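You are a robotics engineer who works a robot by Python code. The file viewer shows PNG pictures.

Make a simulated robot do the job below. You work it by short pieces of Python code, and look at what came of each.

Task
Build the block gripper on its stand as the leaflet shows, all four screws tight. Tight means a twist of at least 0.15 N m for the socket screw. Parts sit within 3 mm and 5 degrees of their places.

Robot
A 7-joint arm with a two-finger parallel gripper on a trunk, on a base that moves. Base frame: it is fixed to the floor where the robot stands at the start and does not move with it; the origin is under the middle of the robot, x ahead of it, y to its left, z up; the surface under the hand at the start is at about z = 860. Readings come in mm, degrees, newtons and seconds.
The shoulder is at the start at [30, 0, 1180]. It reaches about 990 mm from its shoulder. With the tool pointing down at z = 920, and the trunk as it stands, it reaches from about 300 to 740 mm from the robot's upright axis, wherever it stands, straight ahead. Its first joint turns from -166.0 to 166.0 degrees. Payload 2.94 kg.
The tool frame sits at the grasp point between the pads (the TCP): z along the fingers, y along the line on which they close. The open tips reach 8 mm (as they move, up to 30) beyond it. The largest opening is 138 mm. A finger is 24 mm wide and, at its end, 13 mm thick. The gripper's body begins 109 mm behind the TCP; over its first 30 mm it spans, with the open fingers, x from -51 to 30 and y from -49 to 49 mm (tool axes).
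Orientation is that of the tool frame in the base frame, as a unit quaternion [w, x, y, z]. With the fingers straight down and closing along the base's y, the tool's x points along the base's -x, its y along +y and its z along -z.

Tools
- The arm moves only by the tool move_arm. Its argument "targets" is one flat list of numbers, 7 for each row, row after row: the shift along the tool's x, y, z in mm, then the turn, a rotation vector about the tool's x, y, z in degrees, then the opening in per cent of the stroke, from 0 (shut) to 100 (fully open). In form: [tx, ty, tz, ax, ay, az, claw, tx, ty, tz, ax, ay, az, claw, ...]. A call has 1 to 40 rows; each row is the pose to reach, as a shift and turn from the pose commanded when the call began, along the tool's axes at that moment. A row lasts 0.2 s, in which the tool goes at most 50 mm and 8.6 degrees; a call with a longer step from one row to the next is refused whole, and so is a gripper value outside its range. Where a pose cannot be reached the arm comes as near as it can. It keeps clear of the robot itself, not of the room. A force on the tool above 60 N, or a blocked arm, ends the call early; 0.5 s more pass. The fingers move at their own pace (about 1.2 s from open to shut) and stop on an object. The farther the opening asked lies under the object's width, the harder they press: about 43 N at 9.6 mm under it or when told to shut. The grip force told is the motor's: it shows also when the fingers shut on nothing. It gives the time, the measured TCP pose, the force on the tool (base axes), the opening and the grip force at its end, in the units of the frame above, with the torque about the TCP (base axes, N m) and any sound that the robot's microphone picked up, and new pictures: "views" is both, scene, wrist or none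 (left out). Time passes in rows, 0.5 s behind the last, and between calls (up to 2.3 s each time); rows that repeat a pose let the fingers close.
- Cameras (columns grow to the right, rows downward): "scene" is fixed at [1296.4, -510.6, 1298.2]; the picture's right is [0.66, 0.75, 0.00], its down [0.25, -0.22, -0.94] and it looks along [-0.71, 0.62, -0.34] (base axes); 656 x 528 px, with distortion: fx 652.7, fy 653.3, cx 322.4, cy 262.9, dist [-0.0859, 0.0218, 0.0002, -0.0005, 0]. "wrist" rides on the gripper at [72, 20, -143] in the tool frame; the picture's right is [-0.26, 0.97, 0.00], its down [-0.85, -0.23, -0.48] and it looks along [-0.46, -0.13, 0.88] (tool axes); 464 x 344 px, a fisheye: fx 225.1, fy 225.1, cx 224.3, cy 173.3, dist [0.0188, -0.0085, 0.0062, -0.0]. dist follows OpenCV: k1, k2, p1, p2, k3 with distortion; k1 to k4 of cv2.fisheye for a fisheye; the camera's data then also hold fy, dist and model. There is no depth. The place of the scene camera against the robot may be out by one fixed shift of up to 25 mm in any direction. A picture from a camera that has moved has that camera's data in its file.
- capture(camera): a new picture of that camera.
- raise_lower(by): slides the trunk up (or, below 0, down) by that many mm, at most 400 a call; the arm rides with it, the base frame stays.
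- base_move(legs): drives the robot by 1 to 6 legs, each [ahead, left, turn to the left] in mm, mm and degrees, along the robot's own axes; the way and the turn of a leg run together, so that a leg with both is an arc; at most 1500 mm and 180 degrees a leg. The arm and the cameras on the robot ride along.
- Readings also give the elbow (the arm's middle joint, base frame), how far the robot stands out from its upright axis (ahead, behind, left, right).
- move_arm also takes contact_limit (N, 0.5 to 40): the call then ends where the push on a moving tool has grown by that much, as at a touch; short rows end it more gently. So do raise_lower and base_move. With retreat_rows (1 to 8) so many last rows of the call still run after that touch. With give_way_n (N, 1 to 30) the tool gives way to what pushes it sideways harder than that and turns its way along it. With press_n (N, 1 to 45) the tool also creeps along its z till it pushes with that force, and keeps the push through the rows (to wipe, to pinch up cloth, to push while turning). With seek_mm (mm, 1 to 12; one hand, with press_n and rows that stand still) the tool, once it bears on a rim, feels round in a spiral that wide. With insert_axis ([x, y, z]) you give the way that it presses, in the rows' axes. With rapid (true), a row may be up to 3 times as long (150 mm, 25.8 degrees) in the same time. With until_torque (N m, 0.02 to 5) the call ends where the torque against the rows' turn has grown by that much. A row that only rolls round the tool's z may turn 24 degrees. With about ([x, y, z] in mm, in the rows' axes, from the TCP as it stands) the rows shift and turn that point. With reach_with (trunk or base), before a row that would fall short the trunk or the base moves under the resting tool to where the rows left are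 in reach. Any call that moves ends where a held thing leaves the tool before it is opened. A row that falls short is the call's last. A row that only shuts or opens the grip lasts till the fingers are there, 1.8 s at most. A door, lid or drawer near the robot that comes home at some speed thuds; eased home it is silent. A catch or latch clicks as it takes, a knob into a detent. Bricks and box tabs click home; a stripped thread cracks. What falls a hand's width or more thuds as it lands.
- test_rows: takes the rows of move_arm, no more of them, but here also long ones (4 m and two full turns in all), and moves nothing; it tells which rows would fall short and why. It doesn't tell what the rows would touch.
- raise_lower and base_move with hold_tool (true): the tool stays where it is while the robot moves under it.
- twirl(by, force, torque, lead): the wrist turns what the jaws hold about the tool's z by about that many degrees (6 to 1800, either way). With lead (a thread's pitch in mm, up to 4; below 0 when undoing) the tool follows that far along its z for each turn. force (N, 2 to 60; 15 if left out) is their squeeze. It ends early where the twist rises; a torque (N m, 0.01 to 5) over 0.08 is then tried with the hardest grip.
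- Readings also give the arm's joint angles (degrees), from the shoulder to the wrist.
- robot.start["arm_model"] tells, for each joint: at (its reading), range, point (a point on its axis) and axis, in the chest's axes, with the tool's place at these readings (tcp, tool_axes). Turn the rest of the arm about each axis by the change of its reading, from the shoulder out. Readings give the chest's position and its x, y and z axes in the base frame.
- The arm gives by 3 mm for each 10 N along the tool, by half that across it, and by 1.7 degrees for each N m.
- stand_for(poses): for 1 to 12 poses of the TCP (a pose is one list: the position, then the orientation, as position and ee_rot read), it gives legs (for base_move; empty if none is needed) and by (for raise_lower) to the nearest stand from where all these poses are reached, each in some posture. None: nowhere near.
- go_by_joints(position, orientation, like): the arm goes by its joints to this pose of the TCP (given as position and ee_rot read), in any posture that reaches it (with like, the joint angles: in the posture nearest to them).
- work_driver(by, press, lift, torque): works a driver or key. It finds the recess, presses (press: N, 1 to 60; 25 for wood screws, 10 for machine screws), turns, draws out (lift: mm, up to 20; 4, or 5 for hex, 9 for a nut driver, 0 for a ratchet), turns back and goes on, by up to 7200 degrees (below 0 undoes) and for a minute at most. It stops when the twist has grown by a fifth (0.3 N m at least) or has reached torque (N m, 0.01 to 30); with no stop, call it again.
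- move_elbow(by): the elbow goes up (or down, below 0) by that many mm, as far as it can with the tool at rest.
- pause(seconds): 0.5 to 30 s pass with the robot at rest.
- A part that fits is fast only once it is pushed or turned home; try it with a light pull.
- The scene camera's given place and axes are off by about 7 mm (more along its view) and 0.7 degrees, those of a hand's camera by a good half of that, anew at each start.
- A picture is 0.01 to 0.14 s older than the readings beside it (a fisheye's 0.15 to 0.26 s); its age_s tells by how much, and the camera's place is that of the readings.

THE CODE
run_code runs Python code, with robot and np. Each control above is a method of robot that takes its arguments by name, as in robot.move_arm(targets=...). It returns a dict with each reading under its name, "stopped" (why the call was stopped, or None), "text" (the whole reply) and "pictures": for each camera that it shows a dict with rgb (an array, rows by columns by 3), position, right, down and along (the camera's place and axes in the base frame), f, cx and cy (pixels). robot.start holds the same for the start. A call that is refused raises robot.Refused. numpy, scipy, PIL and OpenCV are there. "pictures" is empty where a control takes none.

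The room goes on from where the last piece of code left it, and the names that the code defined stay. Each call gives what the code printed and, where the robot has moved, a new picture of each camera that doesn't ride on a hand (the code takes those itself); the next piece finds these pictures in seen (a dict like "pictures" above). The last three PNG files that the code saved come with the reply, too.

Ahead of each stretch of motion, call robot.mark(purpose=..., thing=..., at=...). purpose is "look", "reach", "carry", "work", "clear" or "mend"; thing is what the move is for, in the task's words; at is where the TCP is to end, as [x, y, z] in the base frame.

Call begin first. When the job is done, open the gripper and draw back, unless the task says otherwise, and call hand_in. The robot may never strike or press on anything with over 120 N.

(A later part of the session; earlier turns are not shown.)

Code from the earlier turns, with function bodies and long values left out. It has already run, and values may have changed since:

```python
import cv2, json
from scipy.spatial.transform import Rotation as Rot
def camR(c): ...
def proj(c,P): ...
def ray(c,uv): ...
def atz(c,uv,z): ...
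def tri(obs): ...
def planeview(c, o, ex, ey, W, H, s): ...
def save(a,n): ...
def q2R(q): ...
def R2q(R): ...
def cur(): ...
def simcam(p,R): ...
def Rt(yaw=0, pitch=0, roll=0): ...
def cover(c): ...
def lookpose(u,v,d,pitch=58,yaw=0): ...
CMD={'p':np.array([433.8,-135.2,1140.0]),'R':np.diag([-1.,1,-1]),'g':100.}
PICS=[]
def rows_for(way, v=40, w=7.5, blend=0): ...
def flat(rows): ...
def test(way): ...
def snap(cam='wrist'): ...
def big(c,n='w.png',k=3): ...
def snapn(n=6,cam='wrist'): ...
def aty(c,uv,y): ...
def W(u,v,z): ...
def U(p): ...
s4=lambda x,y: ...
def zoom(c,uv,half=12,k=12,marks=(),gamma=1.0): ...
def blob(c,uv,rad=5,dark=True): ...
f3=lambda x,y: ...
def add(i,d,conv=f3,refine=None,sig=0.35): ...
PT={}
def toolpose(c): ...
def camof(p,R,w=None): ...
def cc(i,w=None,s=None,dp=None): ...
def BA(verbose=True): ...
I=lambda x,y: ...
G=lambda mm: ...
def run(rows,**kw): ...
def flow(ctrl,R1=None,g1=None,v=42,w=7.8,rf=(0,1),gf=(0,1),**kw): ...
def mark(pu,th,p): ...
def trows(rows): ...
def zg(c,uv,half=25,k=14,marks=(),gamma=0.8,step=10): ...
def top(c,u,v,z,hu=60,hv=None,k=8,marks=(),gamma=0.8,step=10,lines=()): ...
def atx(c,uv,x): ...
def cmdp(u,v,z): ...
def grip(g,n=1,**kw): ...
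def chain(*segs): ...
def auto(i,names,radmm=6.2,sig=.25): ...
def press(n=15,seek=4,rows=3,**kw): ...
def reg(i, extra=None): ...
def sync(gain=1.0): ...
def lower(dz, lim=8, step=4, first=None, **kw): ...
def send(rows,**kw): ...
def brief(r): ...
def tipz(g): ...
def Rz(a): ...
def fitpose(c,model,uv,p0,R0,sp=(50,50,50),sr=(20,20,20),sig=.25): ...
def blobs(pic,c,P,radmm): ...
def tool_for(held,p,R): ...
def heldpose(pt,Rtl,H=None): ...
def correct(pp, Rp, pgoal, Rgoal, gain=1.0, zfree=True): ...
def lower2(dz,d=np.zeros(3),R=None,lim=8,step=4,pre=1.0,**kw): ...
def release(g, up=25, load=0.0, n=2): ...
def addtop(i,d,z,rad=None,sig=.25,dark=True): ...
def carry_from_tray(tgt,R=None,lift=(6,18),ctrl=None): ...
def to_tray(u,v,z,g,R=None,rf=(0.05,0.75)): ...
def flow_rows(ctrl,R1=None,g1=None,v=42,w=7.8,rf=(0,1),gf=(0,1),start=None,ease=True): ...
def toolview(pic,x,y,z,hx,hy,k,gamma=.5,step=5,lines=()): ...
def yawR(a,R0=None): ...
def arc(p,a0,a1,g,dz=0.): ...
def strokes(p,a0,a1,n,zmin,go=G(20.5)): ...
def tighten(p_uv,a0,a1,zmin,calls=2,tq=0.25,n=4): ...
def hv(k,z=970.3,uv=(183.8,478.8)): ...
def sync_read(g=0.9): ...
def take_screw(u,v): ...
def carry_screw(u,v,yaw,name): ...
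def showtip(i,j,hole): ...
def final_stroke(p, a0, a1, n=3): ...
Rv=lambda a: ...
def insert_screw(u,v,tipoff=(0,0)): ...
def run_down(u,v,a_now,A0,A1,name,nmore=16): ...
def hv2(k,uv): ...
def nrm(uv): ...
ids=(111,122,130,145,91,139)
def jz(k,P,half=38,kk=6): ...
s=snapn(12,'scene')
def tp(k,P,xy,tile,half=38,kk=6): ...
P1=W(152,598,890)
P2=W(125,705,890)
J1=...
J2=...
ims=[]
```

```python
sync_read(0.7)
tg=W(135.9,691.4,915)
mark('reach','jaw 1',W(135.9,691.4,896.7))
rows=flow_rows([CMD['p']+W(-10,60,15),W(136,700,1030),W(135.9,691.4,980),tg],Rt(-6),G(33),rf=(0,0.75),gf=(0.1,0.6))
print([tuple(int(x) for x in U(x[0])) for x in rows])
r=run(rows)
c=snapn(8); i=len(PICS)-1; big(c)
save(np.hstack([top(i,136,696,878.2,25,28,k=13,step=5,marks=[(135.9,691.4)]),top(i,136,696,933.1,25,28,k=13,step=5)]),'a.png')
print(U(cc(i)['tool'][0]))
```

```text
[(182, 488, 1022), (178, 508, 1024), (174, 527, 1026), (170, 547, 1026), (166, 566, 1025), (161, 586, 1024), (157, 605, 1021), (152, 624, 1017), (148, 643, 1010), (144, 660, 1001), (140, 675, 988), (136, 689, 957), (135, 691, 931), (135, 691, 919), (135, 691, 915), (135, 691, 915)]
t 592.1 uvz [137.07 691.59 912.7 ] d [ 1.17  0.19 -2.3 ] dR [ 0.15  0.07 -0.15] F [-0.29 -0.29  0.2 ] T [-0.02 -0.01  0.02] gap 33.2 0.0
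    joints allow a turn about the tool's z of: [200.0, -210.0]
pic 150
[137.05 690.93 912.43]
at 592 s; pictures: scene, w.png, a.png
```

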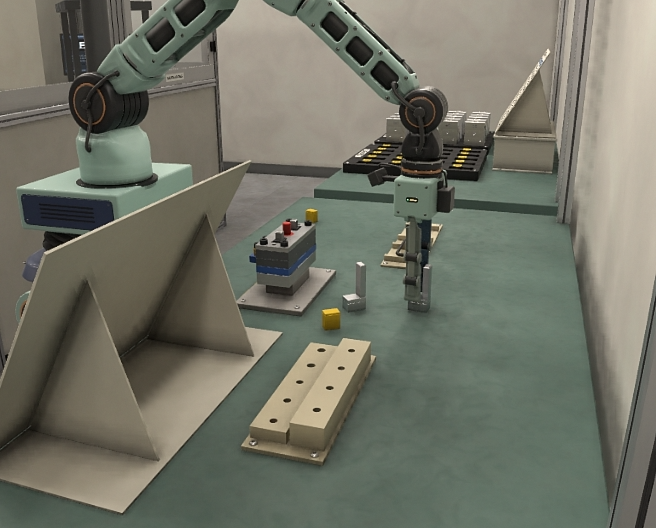

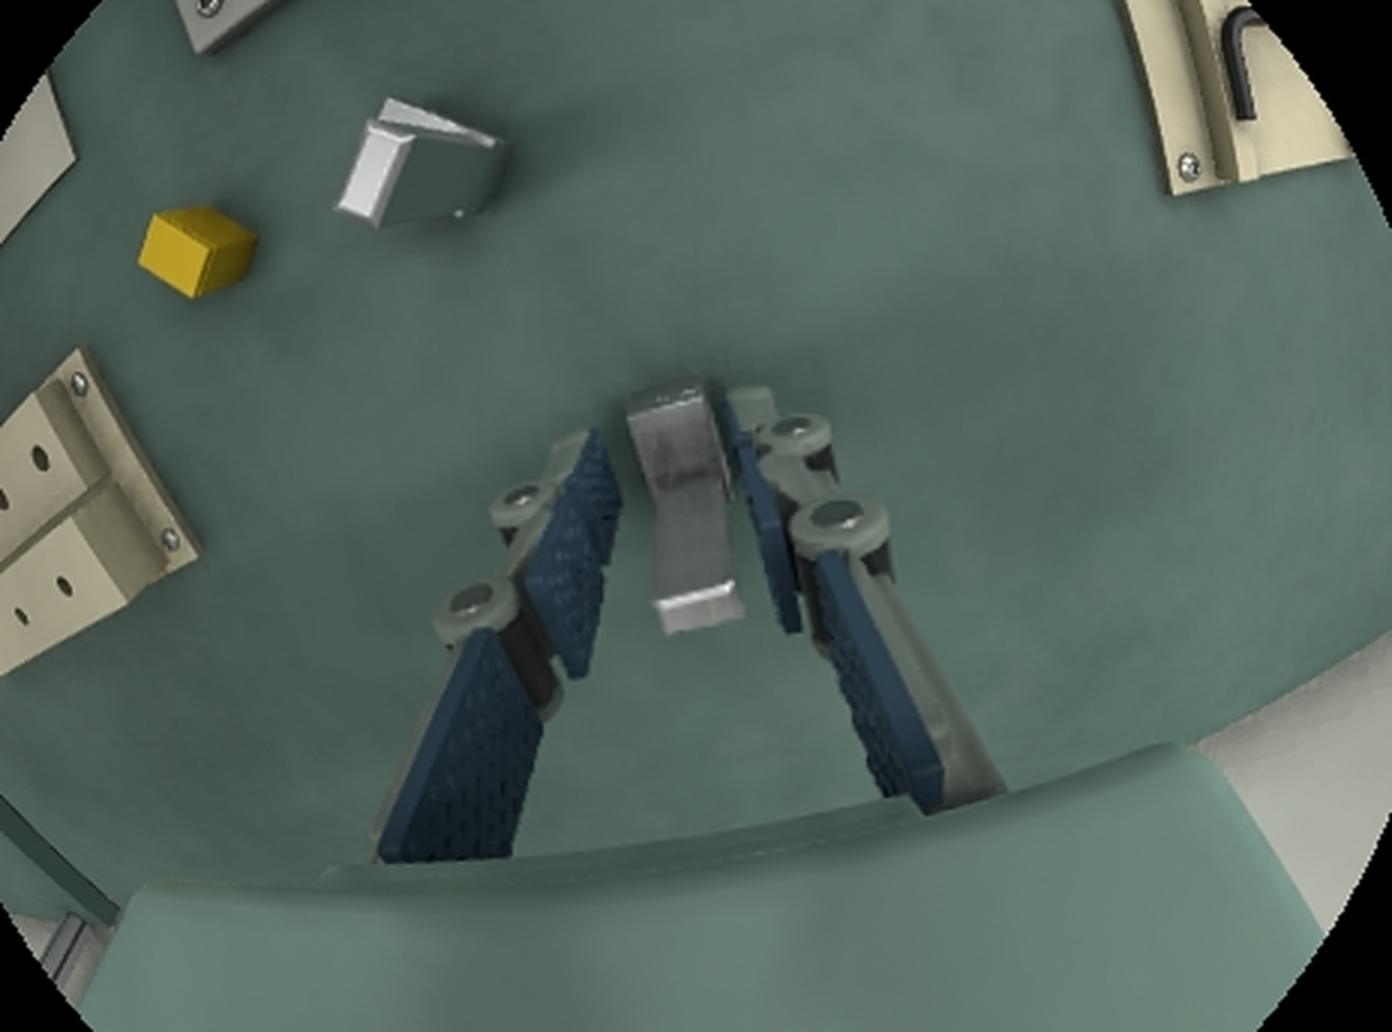

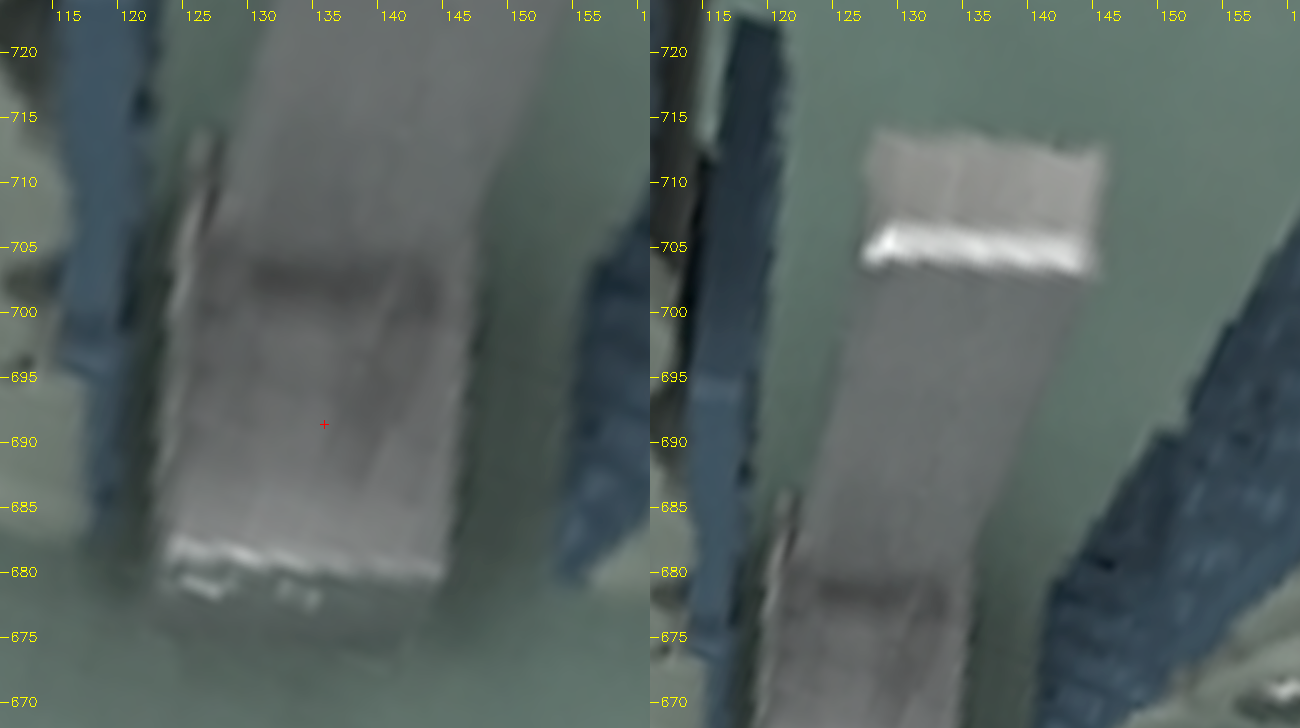

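```python
sync_read(0.7)
tg=W(135.7,691.5,897); R=Rt(-5.5)
r=run(flow_rows([tg],R,G(31),v=10,ease=False)+[(tg,R,G(31)),(tg,R,0)])
assert 19<r['finger_gap']<24
zg0=U(cur()[0])[2]; print('base bottom at tool z',zg0-858.3)
mark('carry','jaw 1',W(85,460.7,1002))
tgt=W(84.9,460.7,976+6+zg0-858.3); p0=CMD['p'].copy()
rows=flow_rows([p0+[0,0,90],W(100,620,1060),W(85,465,1075),tgt],Rt(-90),0,rf=(0.15,0.9))
print([tuple(int(x) for x in U(x[0])) for x in rows])
r=run(rows)
c=snapn(8); i=len(PICS)-1; big(c)
s=snapn(8,'scene'); j=len(PICS)-1
```

```text
t 593.8 uvz [134.33 692.67 896.8 ] d [-1.37  1.17 -0.2 ] dR [ 0.04  0.11 -0.28] F [ 0.17 -0.69  0.1 ] T [0.03 0.01 0.03] gap 21.9 42.7
    mean force: [0.19, -0.18, 0.24] / joints allow a turn about the tool's z of: [200.0, -210.0]
base bottom at tool z 38.5
[(134, 689, 918), (131, 680, 951), (127, 670, 970), (123, 657, 986), (118, 642, 1001), (114, 626, 1014), (109, 608, 1025), (105, 589, 1034), (101, 569, 1041), (97, 548, 1046), (93, 527, 1049), (90, 506, 1049), (87, 485, 1045), (85, 467, 1035), (84, 461, 1024), (84, 460, 1021), (84, 460, 1020)]
t 597.3 uvz [  84.75  463.24 1018.3 ] d [-0.15  2.54 -2.2 ] dR [-0.17  0.3  -0.14] F [ 0.   0.  -1.2] T [-0.01 -0.   -0.03] gap 21.9 43.1
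    joints allow a turn about the tool's z of: [140.0, -270.0]
pic 151
pic 152
at 597 s; pictures: scene, w.png
```

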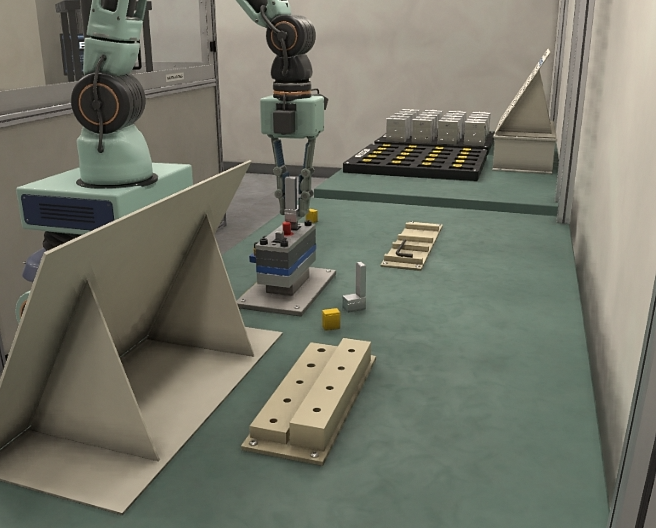

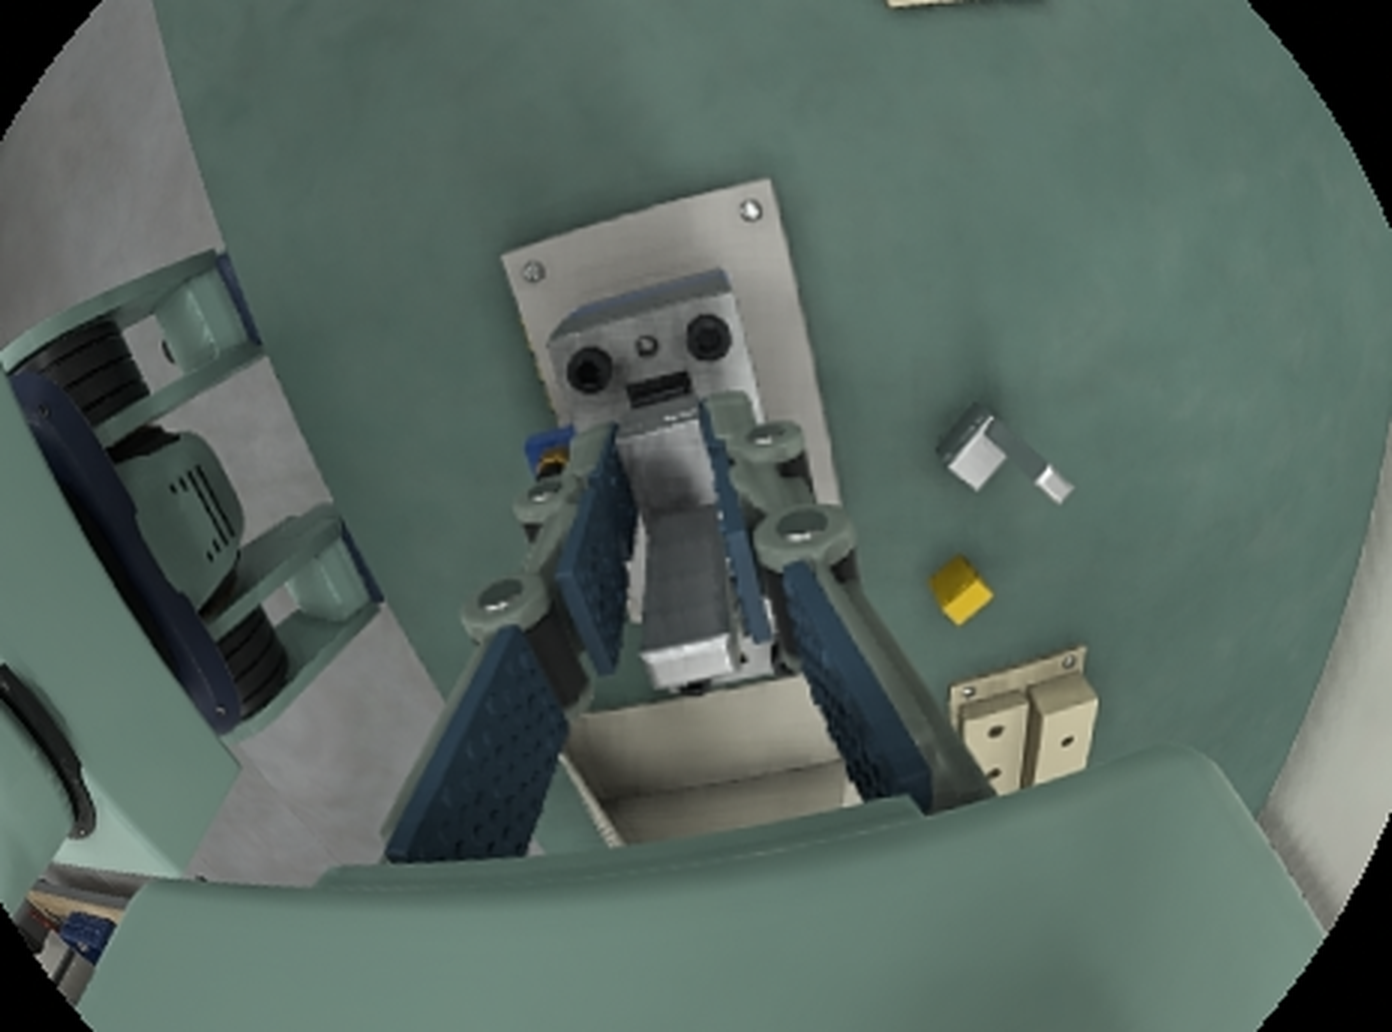

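```python
c=snapn(8); i=len(PICS)-1
add(i,{'FL':(533,271),'BL':(750,210)},sig=0.4)
p,R_=reg(i)
a=toolview(c,0,0,18.5,22,17,14,gamma=.8); b=toolview(c,-17,0,-36.4,12,17,14,gamma=.8)
save(np.hstack([a,b]),'a.png')
save(np.hstack([top(i,70,461,970.1,20,30,k=12,step=5,marks=[(61.85,442.8,6.5),(61.85,478.85,6.5)],gamma=.5),top(i,70,461,962.1,20,30,k=12,step=5,marks=[(61.85,460.8,3)])]),'b.png')
cs=cc(152)
save(zg(PICS[152],(292,215),24,16,gamma=.8,marks=[proj(cs,p+R_@[0,0,38.5]),proj(cs,W(84.9,460.7,976))]),'s.png')
```

```text
pic 153
reg 153 dp [-0.27  0.09  0.16  0.01  0.02  0.01] rms 0.21 tool [  83.64  462.23 1018.76] minus cmd [-1.26  1.53 -1.74] rot [-0.17  0.3  -0.2 ] rot abs [ -0.37   0.1  -90.2 ]
at 597 s; pictures: a.png, b.png, s.png
```

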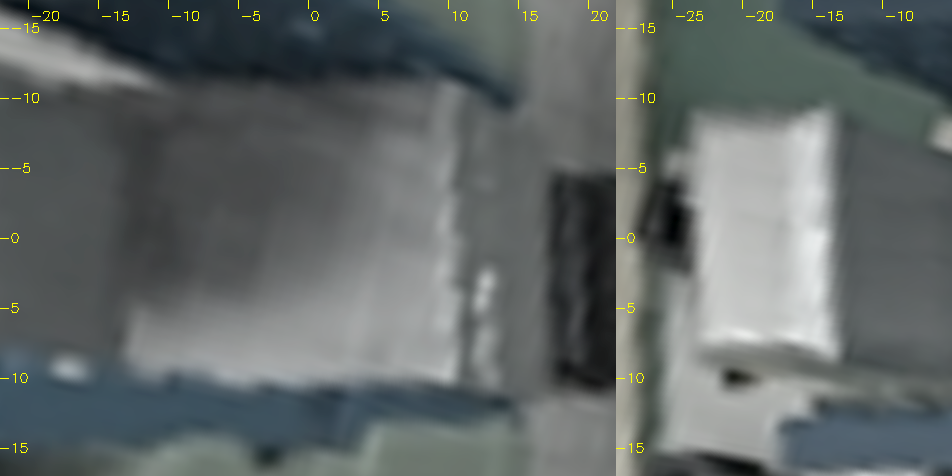

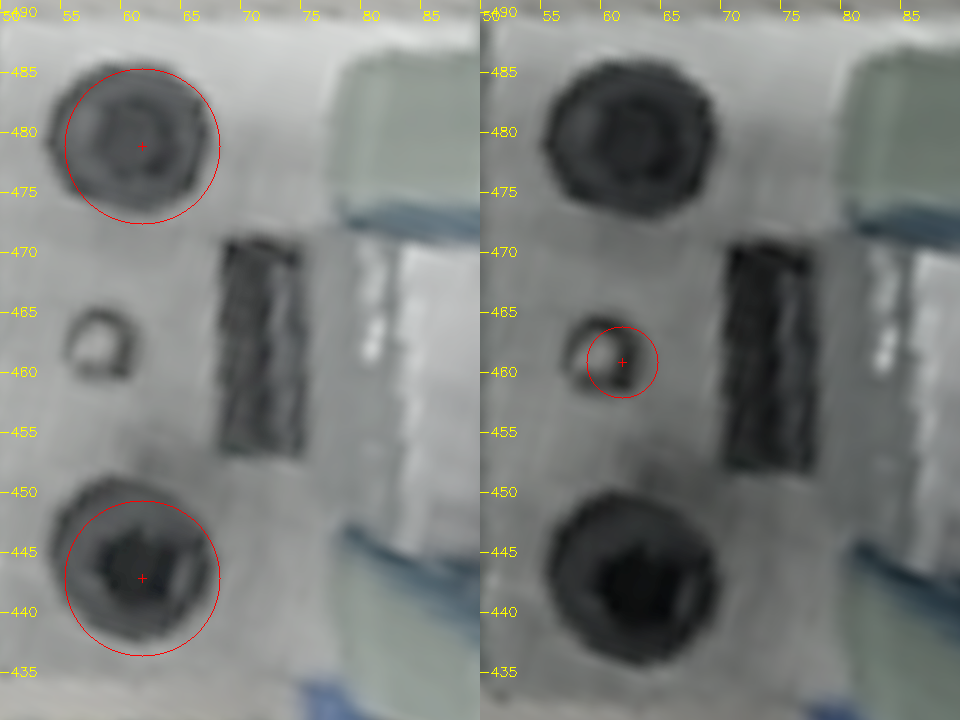

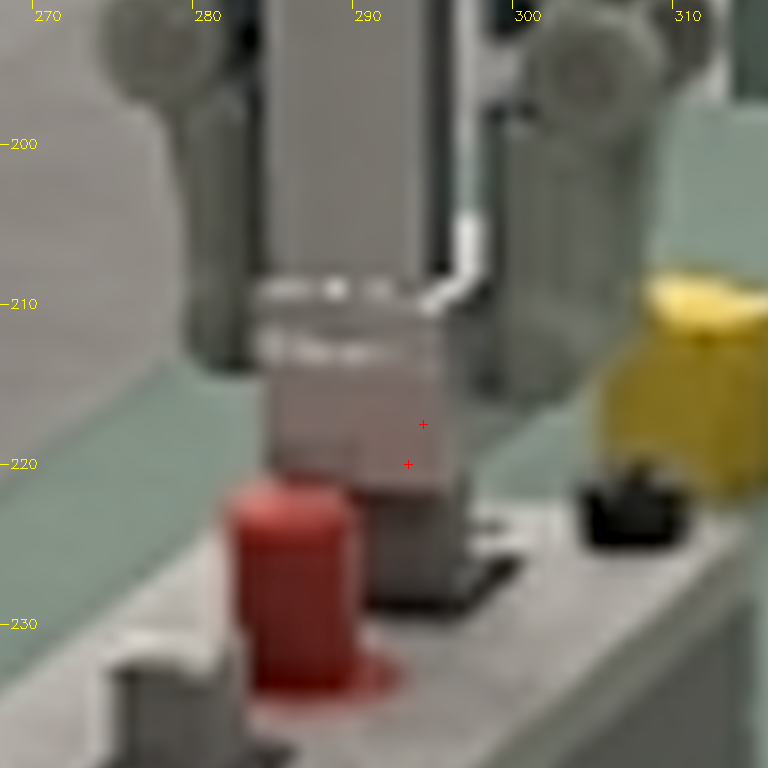

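```python
mark('work','jaw 1',W(84.6,461,1001))
p=CMD['p']+W(-0.4,-0.8,0)
r=send([(p,CMD['R'],0)]*11,press_n=12)
```

```text
t 599.7 uvz [  84.2   459.83 1003.2 ] d [-0.3  -0.07  0.  ] dR [ 0.14  0.21 -0.04] F [ 0.03 -0.72 11.4 ] T [ 0.03 -0.07 -0.01] gap 21.9 42.5
    mean force: [-0.16, -0.14, 6.84] / joints allow a turn about the tool's z of: [140.0, -330.0] / heard: snap
at 600 s; pictures: scene
```

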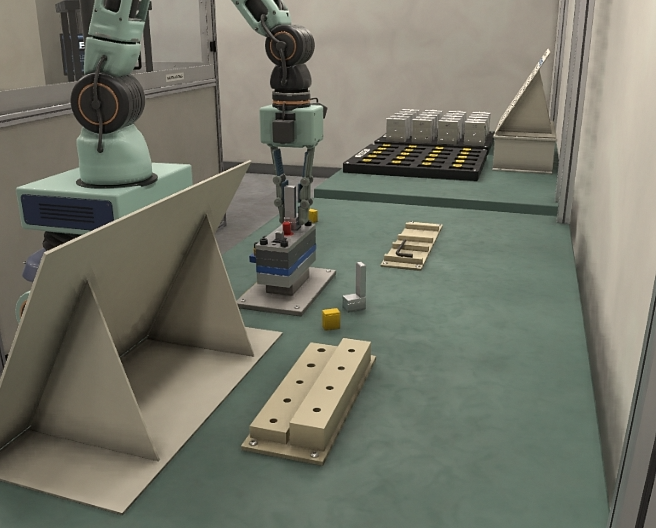

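```python
c=snapn(8); i=len(PICS)-1; big(c)
s=snapn(10,'scene'); j=len(PICS)-1; cs=cc(j)
p,R_=cc(i)['tool']; print(U(p))
save(zg(s,(292,222),20,20,gamma=.8,marks=[proj(cs,W(106.5,471.5,z)) for z in (962.1,982.1)]+[proj(cs,W(106.5,449.5,z)) for z in (962.1,982.1)],step=5),'s.png')
save(np.hstack([top(i,70,461,962.1,20,30,k=12,step=5,marks=[(61.85,460.8,3)]),top(i,80,461,984.6,20,30,k=12,step=5)]),'b.png')
```

```text
pic 154
pic 155
[  83.67  459.59 1003.18]
at 600 s; pictures: w.png, s.png, b.png
```

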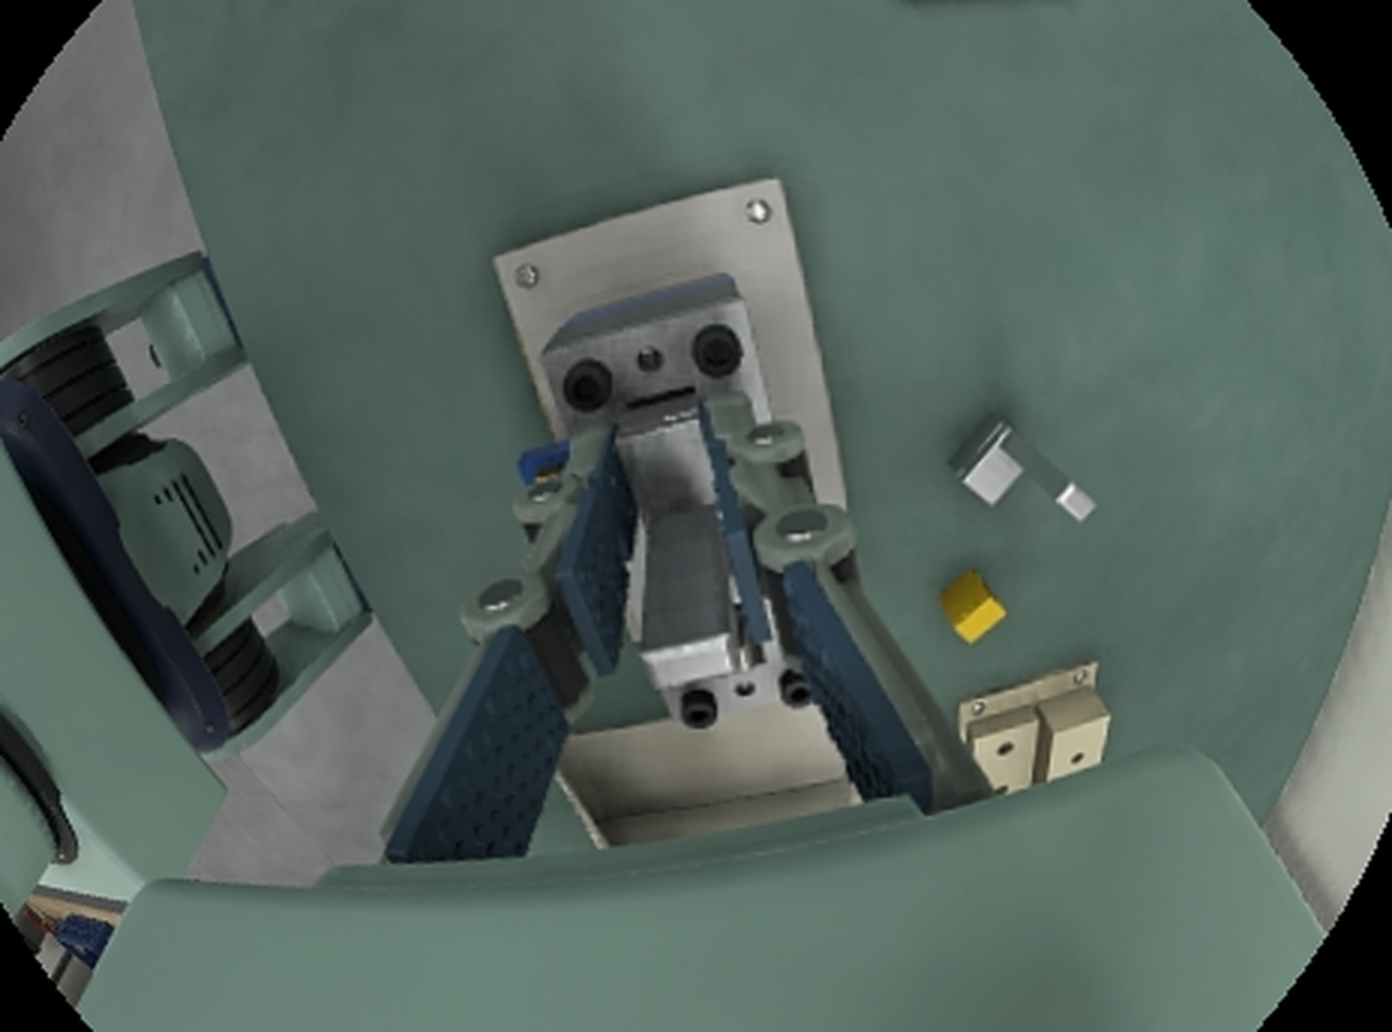

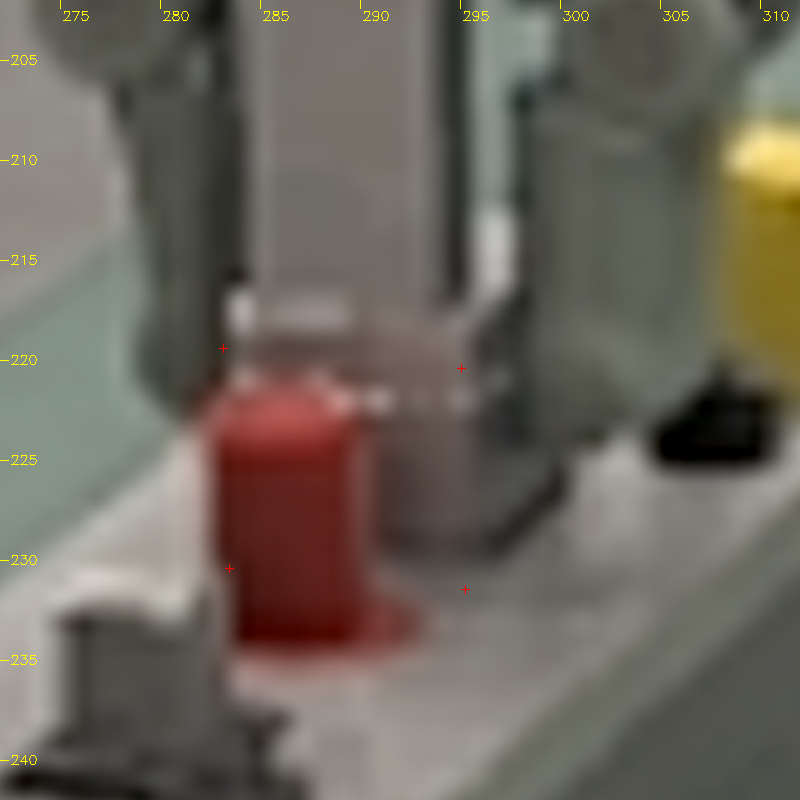

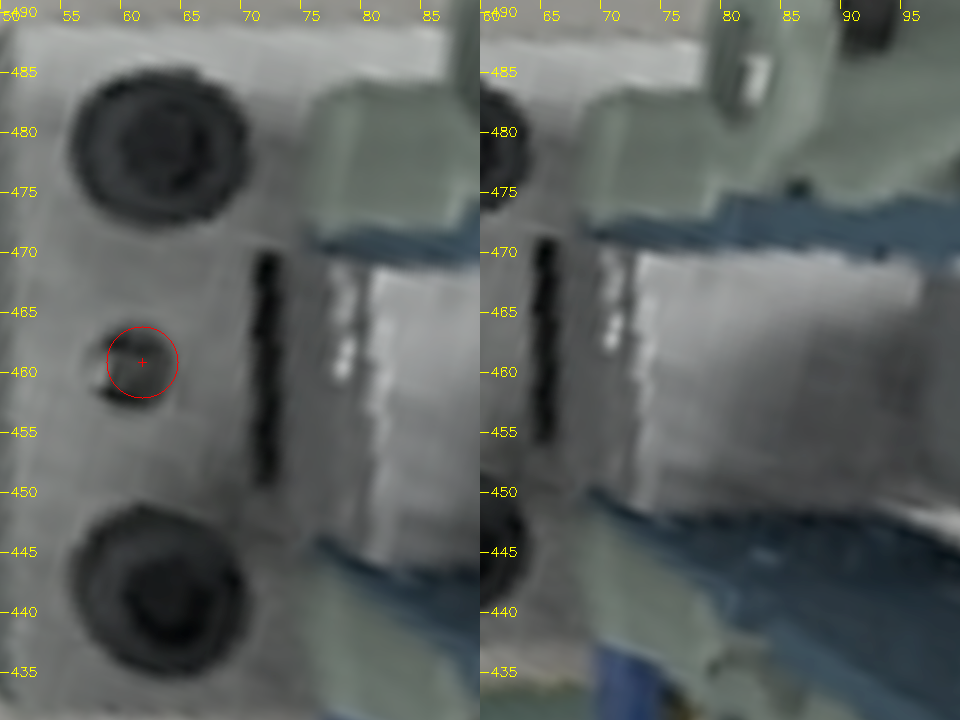

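```python
p=CMD['p'].copy(); R=CMD['R'].copy()
r=send([(p,R,0)]*5,press_n=22)
z0=U(cur()[0])[2]
p=CMD['p'].copy()
r=send([(p+[0,0,dz],R,0) for dz in (3,6,8,9.5,9.5,9.5)])
```

```text
t 600.9 uvz [  84.2   459.83 1003.2 ] d [-0.3  -0.07  0.  ] dR [ 0.14  0.21 -0.04] F [ 0.33 -1.96 21.  ] T [-0.04 -0.13  0.01] gap 21.9 43.4
    mean force: [-1.39, -0.87, 19.73] / joints allow a turn about the tool's z of: [140.0, -330.0]
t 602.2 uvz [  84.49  459.54 1003.6 ] d [-0.01 -0.36 -9.1 ] dR [-0.11  0.2  -0.14] F [ 1.24  0.3  -4.4 ] T [-0.05 -0.02 -0.02] gap 21.9 42.9
    mean force: [0.07, 0.38, -3.39] / joints allow a turn about the tool's z of: [90.0, -330.0]
at 602 s; pictures: scene
```

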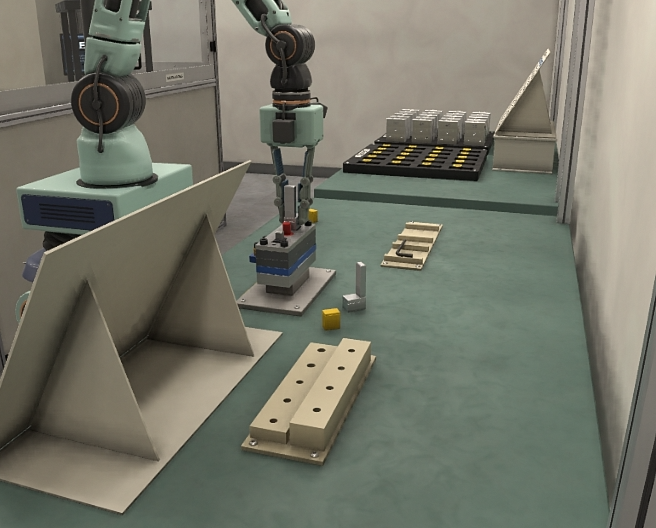

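```python
pu=U(CMD['p']); CMD['p']=W(pu[0],pu[1],1004.6)
p=CMD['p']+W(-2.7,0.6,-1.1)
r=send([(CMD['p']+(p-CMD['p'])*f,R,0) for f in (0.5,1,1)])
c=snapn(8); i=len(PICS)-1
save(np.hstack([top(i,70,461,962.1,20,30,k=12,step=5,marks=[(61.85,460.8,3)]),top(i,80,461,984.6,20,30,k=12,step=5)]),'b.png')
```

```text
t 602.9 uvz [  81.41  461.41 1003.2 ] d [-0.39  0.91 -0.3 ] dR [-0.06  0.1  -0.14] F [-0.29  0.29 -2.1 ] T [-0.02  0.07 -0.03] gap 21.9 42.6
    joints allow a turn about the tool's z of: [140.0, -330.0]
pic 156
at 603 s; pictures: scene, b.png
```

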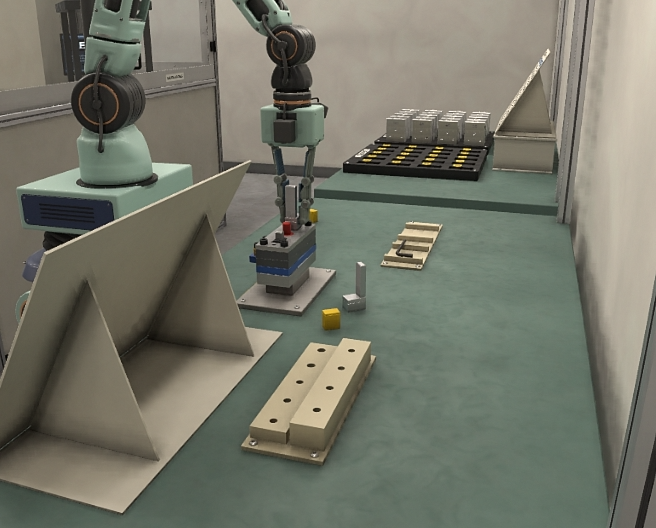

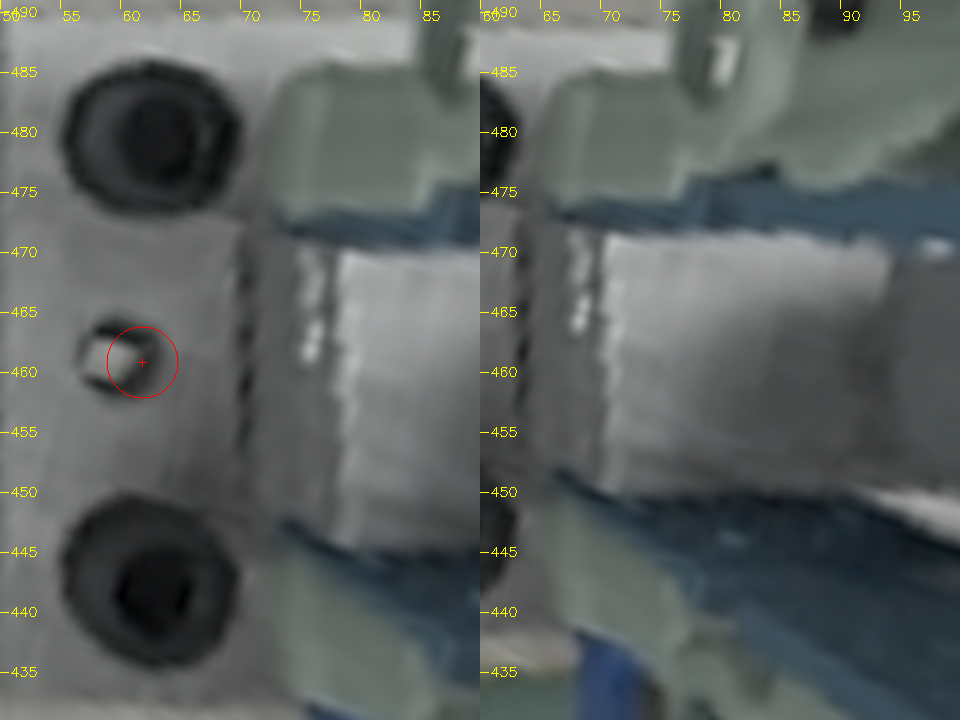

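```python
mark('clear','jaw 1',CMD['p']+[0,0,30])
r=run(release(G(33),24,0))
sync_read(0.7)
tg=W(169.2,589.4,916)
mark('reach','jaw 2',W(169.2,589.4,897))
rows=flow_rows([CMD['p']+W(-35,0,40),W(60,600,1100),W(169.2,589.4,1030),tg],Rt(39.8),G(33),rf=(0.17,0.8))
print([tuple(int(x) for x in U(x[0]))+(int(np.degrees(Rot.from_matrix(x[1]@Rt(0).T).as_rotvec())[2]),) for x in rows])
```

```text
t 604.2 uvz [  83.97  461.96 1027.8 ] d [2.17 1.46 0.3 ] dR [ 0.09  0.31 -0.04] F [-0.03  0.14 -1.  ] T [ 0.02 -0.04  0.02] gap 32.2 0.1
    joints allow a turn about the tool's z of: [80.0, -270.0]
[(71, 470, 1044, -89), (67, 496, 1059, -87), (69, 507, 1062, -79), (72, 517, 1063, -72), (76, 527, 1064, -64), (81, 537, 1063, -56), (87, 546, 1061, -49), (93, 554, 1057, -41), (100, 561, 1053, -33), (107, 567, 1047, -26), (114, 573, 1041, -18), (121, 577, 1034, -10), (128, 580, 1026, -3), (135, 583, 1017, 4), (141, 585, 1008, 12), (146, 586, 999, 19), (151, 588, 989, 27), (156, 588, 979, 35), (163, 589, 958, 39), (168, 589, 933, 39), (169, 589, 920, 39), (169, 589, 916, 39), (169, 589, 916, 39)]
at 604 s; pictures: scene
```

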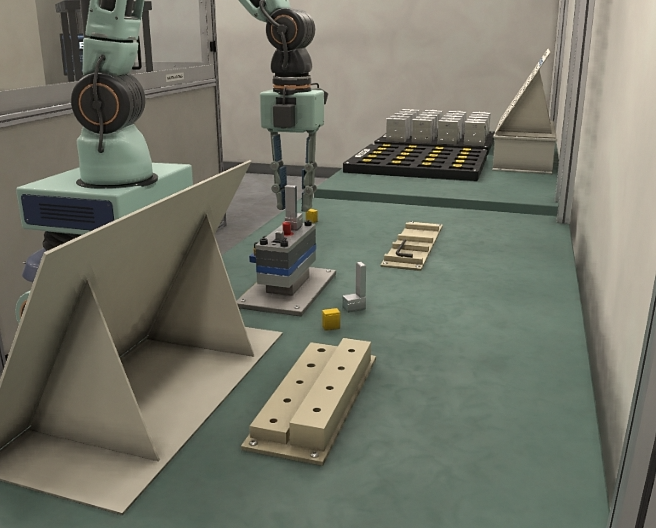

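```python
rows=flow_rows([CMD['p']+W(-35,0,40),W(80,590,1090),W(172,586,1050),W(169.2,589.4,990),tg],Rt(39.8),G(33),rf=(0.15,0.75))
print([tuple(int(x) for x in U(x[0]))+(int(np.degrees(Rot.from_matrix(x[1]@Rt(0).T).as_rotvec())[2]),) for x in rows])
r=run(rows)
c=snapn(8); i=len(PICS)-1; big(c)
save(np.hstack([top(i,165,594,878.2,25,28,k=13,step=5,marks=[(169.2,589.4),(167.97,574.24),(184.42,587.68)]),top(i,165,594,933.1,25,28,k=13,step=5,marks=[(158.1,602.3)])]),'a.png')
print(U(cc(i)['tool'][0]))
```

```text
[(72, 470, 1044, -89), (73, 493, 1057, -86), (75, 503, 1060, -78), (79, 512, 1062, -70), (84, 522, 1062, -62), (89, 531, 1062, -55), (95, 539, 1062, -47), (102, 547, 1060, -39), (109, 554, 1057, -31), (116, 561, 1053, -24), (124, 567, 1048, -16), (131, 572, 1042, -8), (137, 576, 1036, -1), (144, 579, 1028, 6), (149, 582, 1020, 14), (154, 584, 1010, 22), (159, 586, 1001, 29), (162, 587, 991, 37), (168, 588, 959, 39), (169, 589, 933, 39), (169, 589, 920, 39), (169, 589, 916, 39), (169, 589, 916, 39)]
t 609.1 uvz [167.72 586.84 914.3 ] d [-1.48 -2.56 -1.7 ] dR [-0.22 -0.13 -0.07] F [-0.45  0.04 -0.4 ] T [0.02 0.02 0.02] gap 32.2 0.0
    joints allow a turn about the tool's z of: [270.0, -170.0]
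pic 157
[167.74 586.46 914.19]
at 609 s; pictures: scene, w.png, a.png
```

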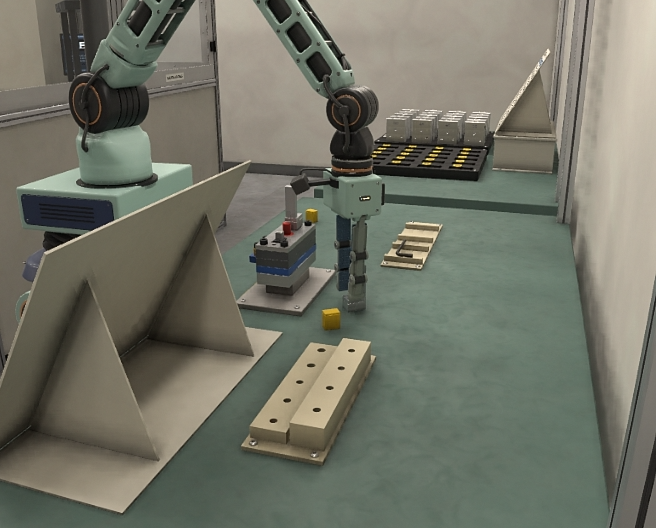

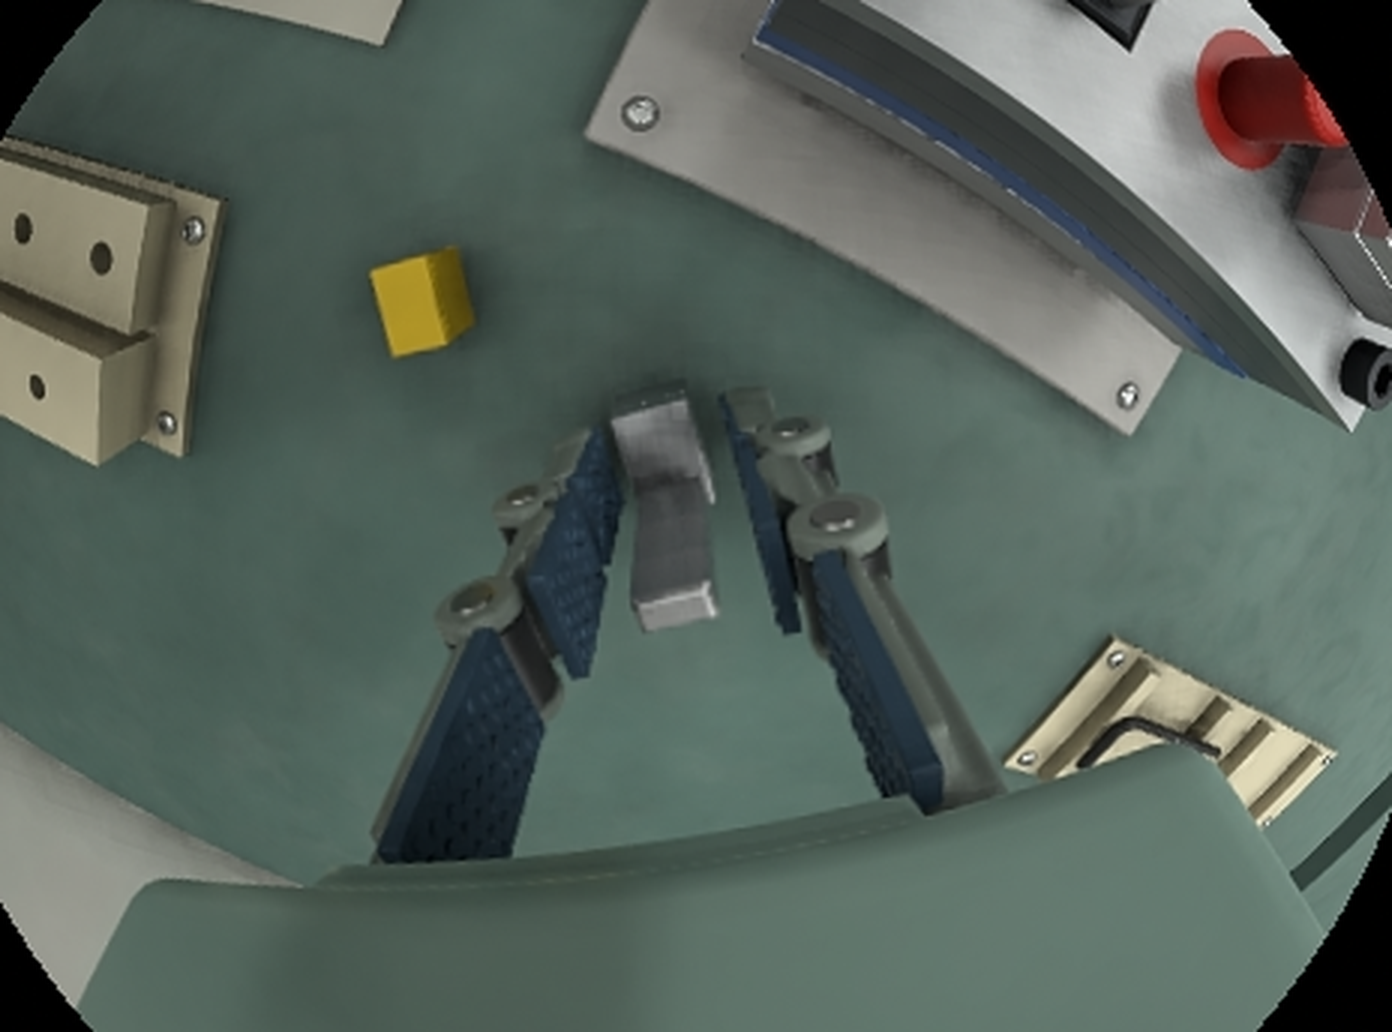

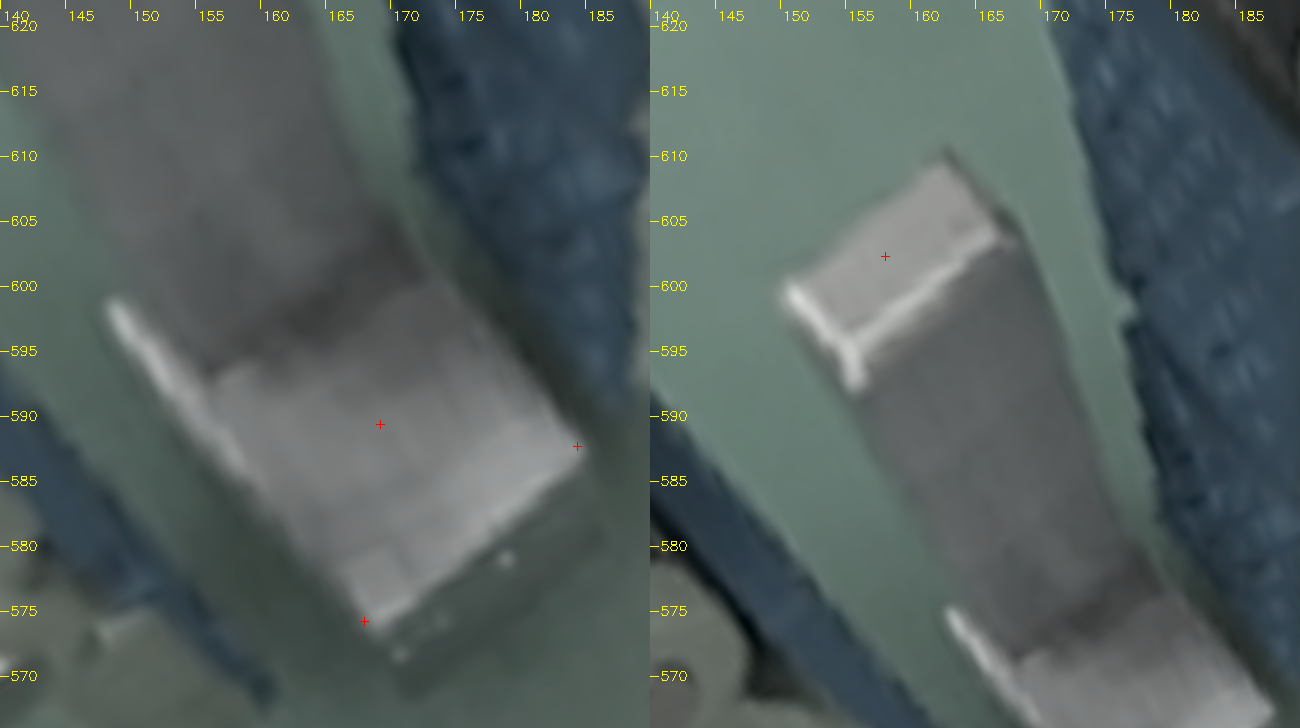

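```python
sync_read(0.7)
tg=W(169.3,589.1,897); R=Rt(39.5)
r=run(flow_rows([tg],R,G(31),v=10,ease=False)+[(tg,R,G(31)),(tg,R,0)])
assert 19<r['finger_gap']<24
zg0=U(cur()[0])[2]; print('base bottom at tool z',zg0-858.3)
mark('carry','jaw 2',W(157,461,1003))
tgt=W(157.3,461.1,976+7+zg0-858.3); p0=CMD['p'].copy()
rows=flow_rows([p0+[0,0,110],W(163,560,1065),W(157.5,462,1070),tgt],Rt(90),0,rf=(0.15,0.85))
print([tuple(int(x) for x in U(x[0])) for x in rows])
r=run(rows)
c=snapn(8); i=len(PICS)-1; big(c)
s=snapn(8,'scene'); j=len(PICS)-1
p,R_=cc(i)['tool']; print(U(p))
a=toolview(c,0,0,zg0-878.3,22,17,14,gamma=.8); b=toolview(c,-17,0,zg0-933.2,12,17,14,gamma=.8)
save(np.hstack([a,b]),'a.png')
cs=cc(j)
save(np.hstack([top(i,175,461,962.1,20,30,k=12,step=5,marks=[(183.75,460.8,3)]),zg(s,(279,230),18,20,gamma=.8,step=5)]),'b.png')
```

```text
t 610.8 uvz [168.43 590.15 899.2 ] d [-0.87  1.05  2.2 ] dR [ 0.11  0.12 -0.09] F [ 0.21  0.34 -0.4 ] T [-0.01  0.03 -0.03] gap 21.8 42.8
    mean force: [0.08, -0.13, -0.03] / joints allow a turn about the tool's z of: [270.0, -170.0]
base bottom at tool z 40.90000000000009
[(169, 588, 919), (168, 585, 950), (167, 580, 976), (166, 570, 1000), (165, 556, 1022), (163, 536, 1039), (161, 512, 1049), (159, 487, 1050), (157, 466, 1039), (157, 461, 1028), (157, 461, 1024), (157, 461, 1023)]
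t 613.4 uvz [ 155.47  461.66 1023.3 ] d [-1.83  0.56 -0.6 ] dR [ 0.    0.   -0.29] F [ 0.55 -0.45 -0.6 ] T [ 0.    0.   -0.04] gap 21.8 42.9
    joints allow a turn about the tool's z of: [270.0, -80.0]
pic 158
pic 159
[ 156.03  461.68 1023.11]
at 613 s; pictures: scene, w.png, a.png, b.png
```

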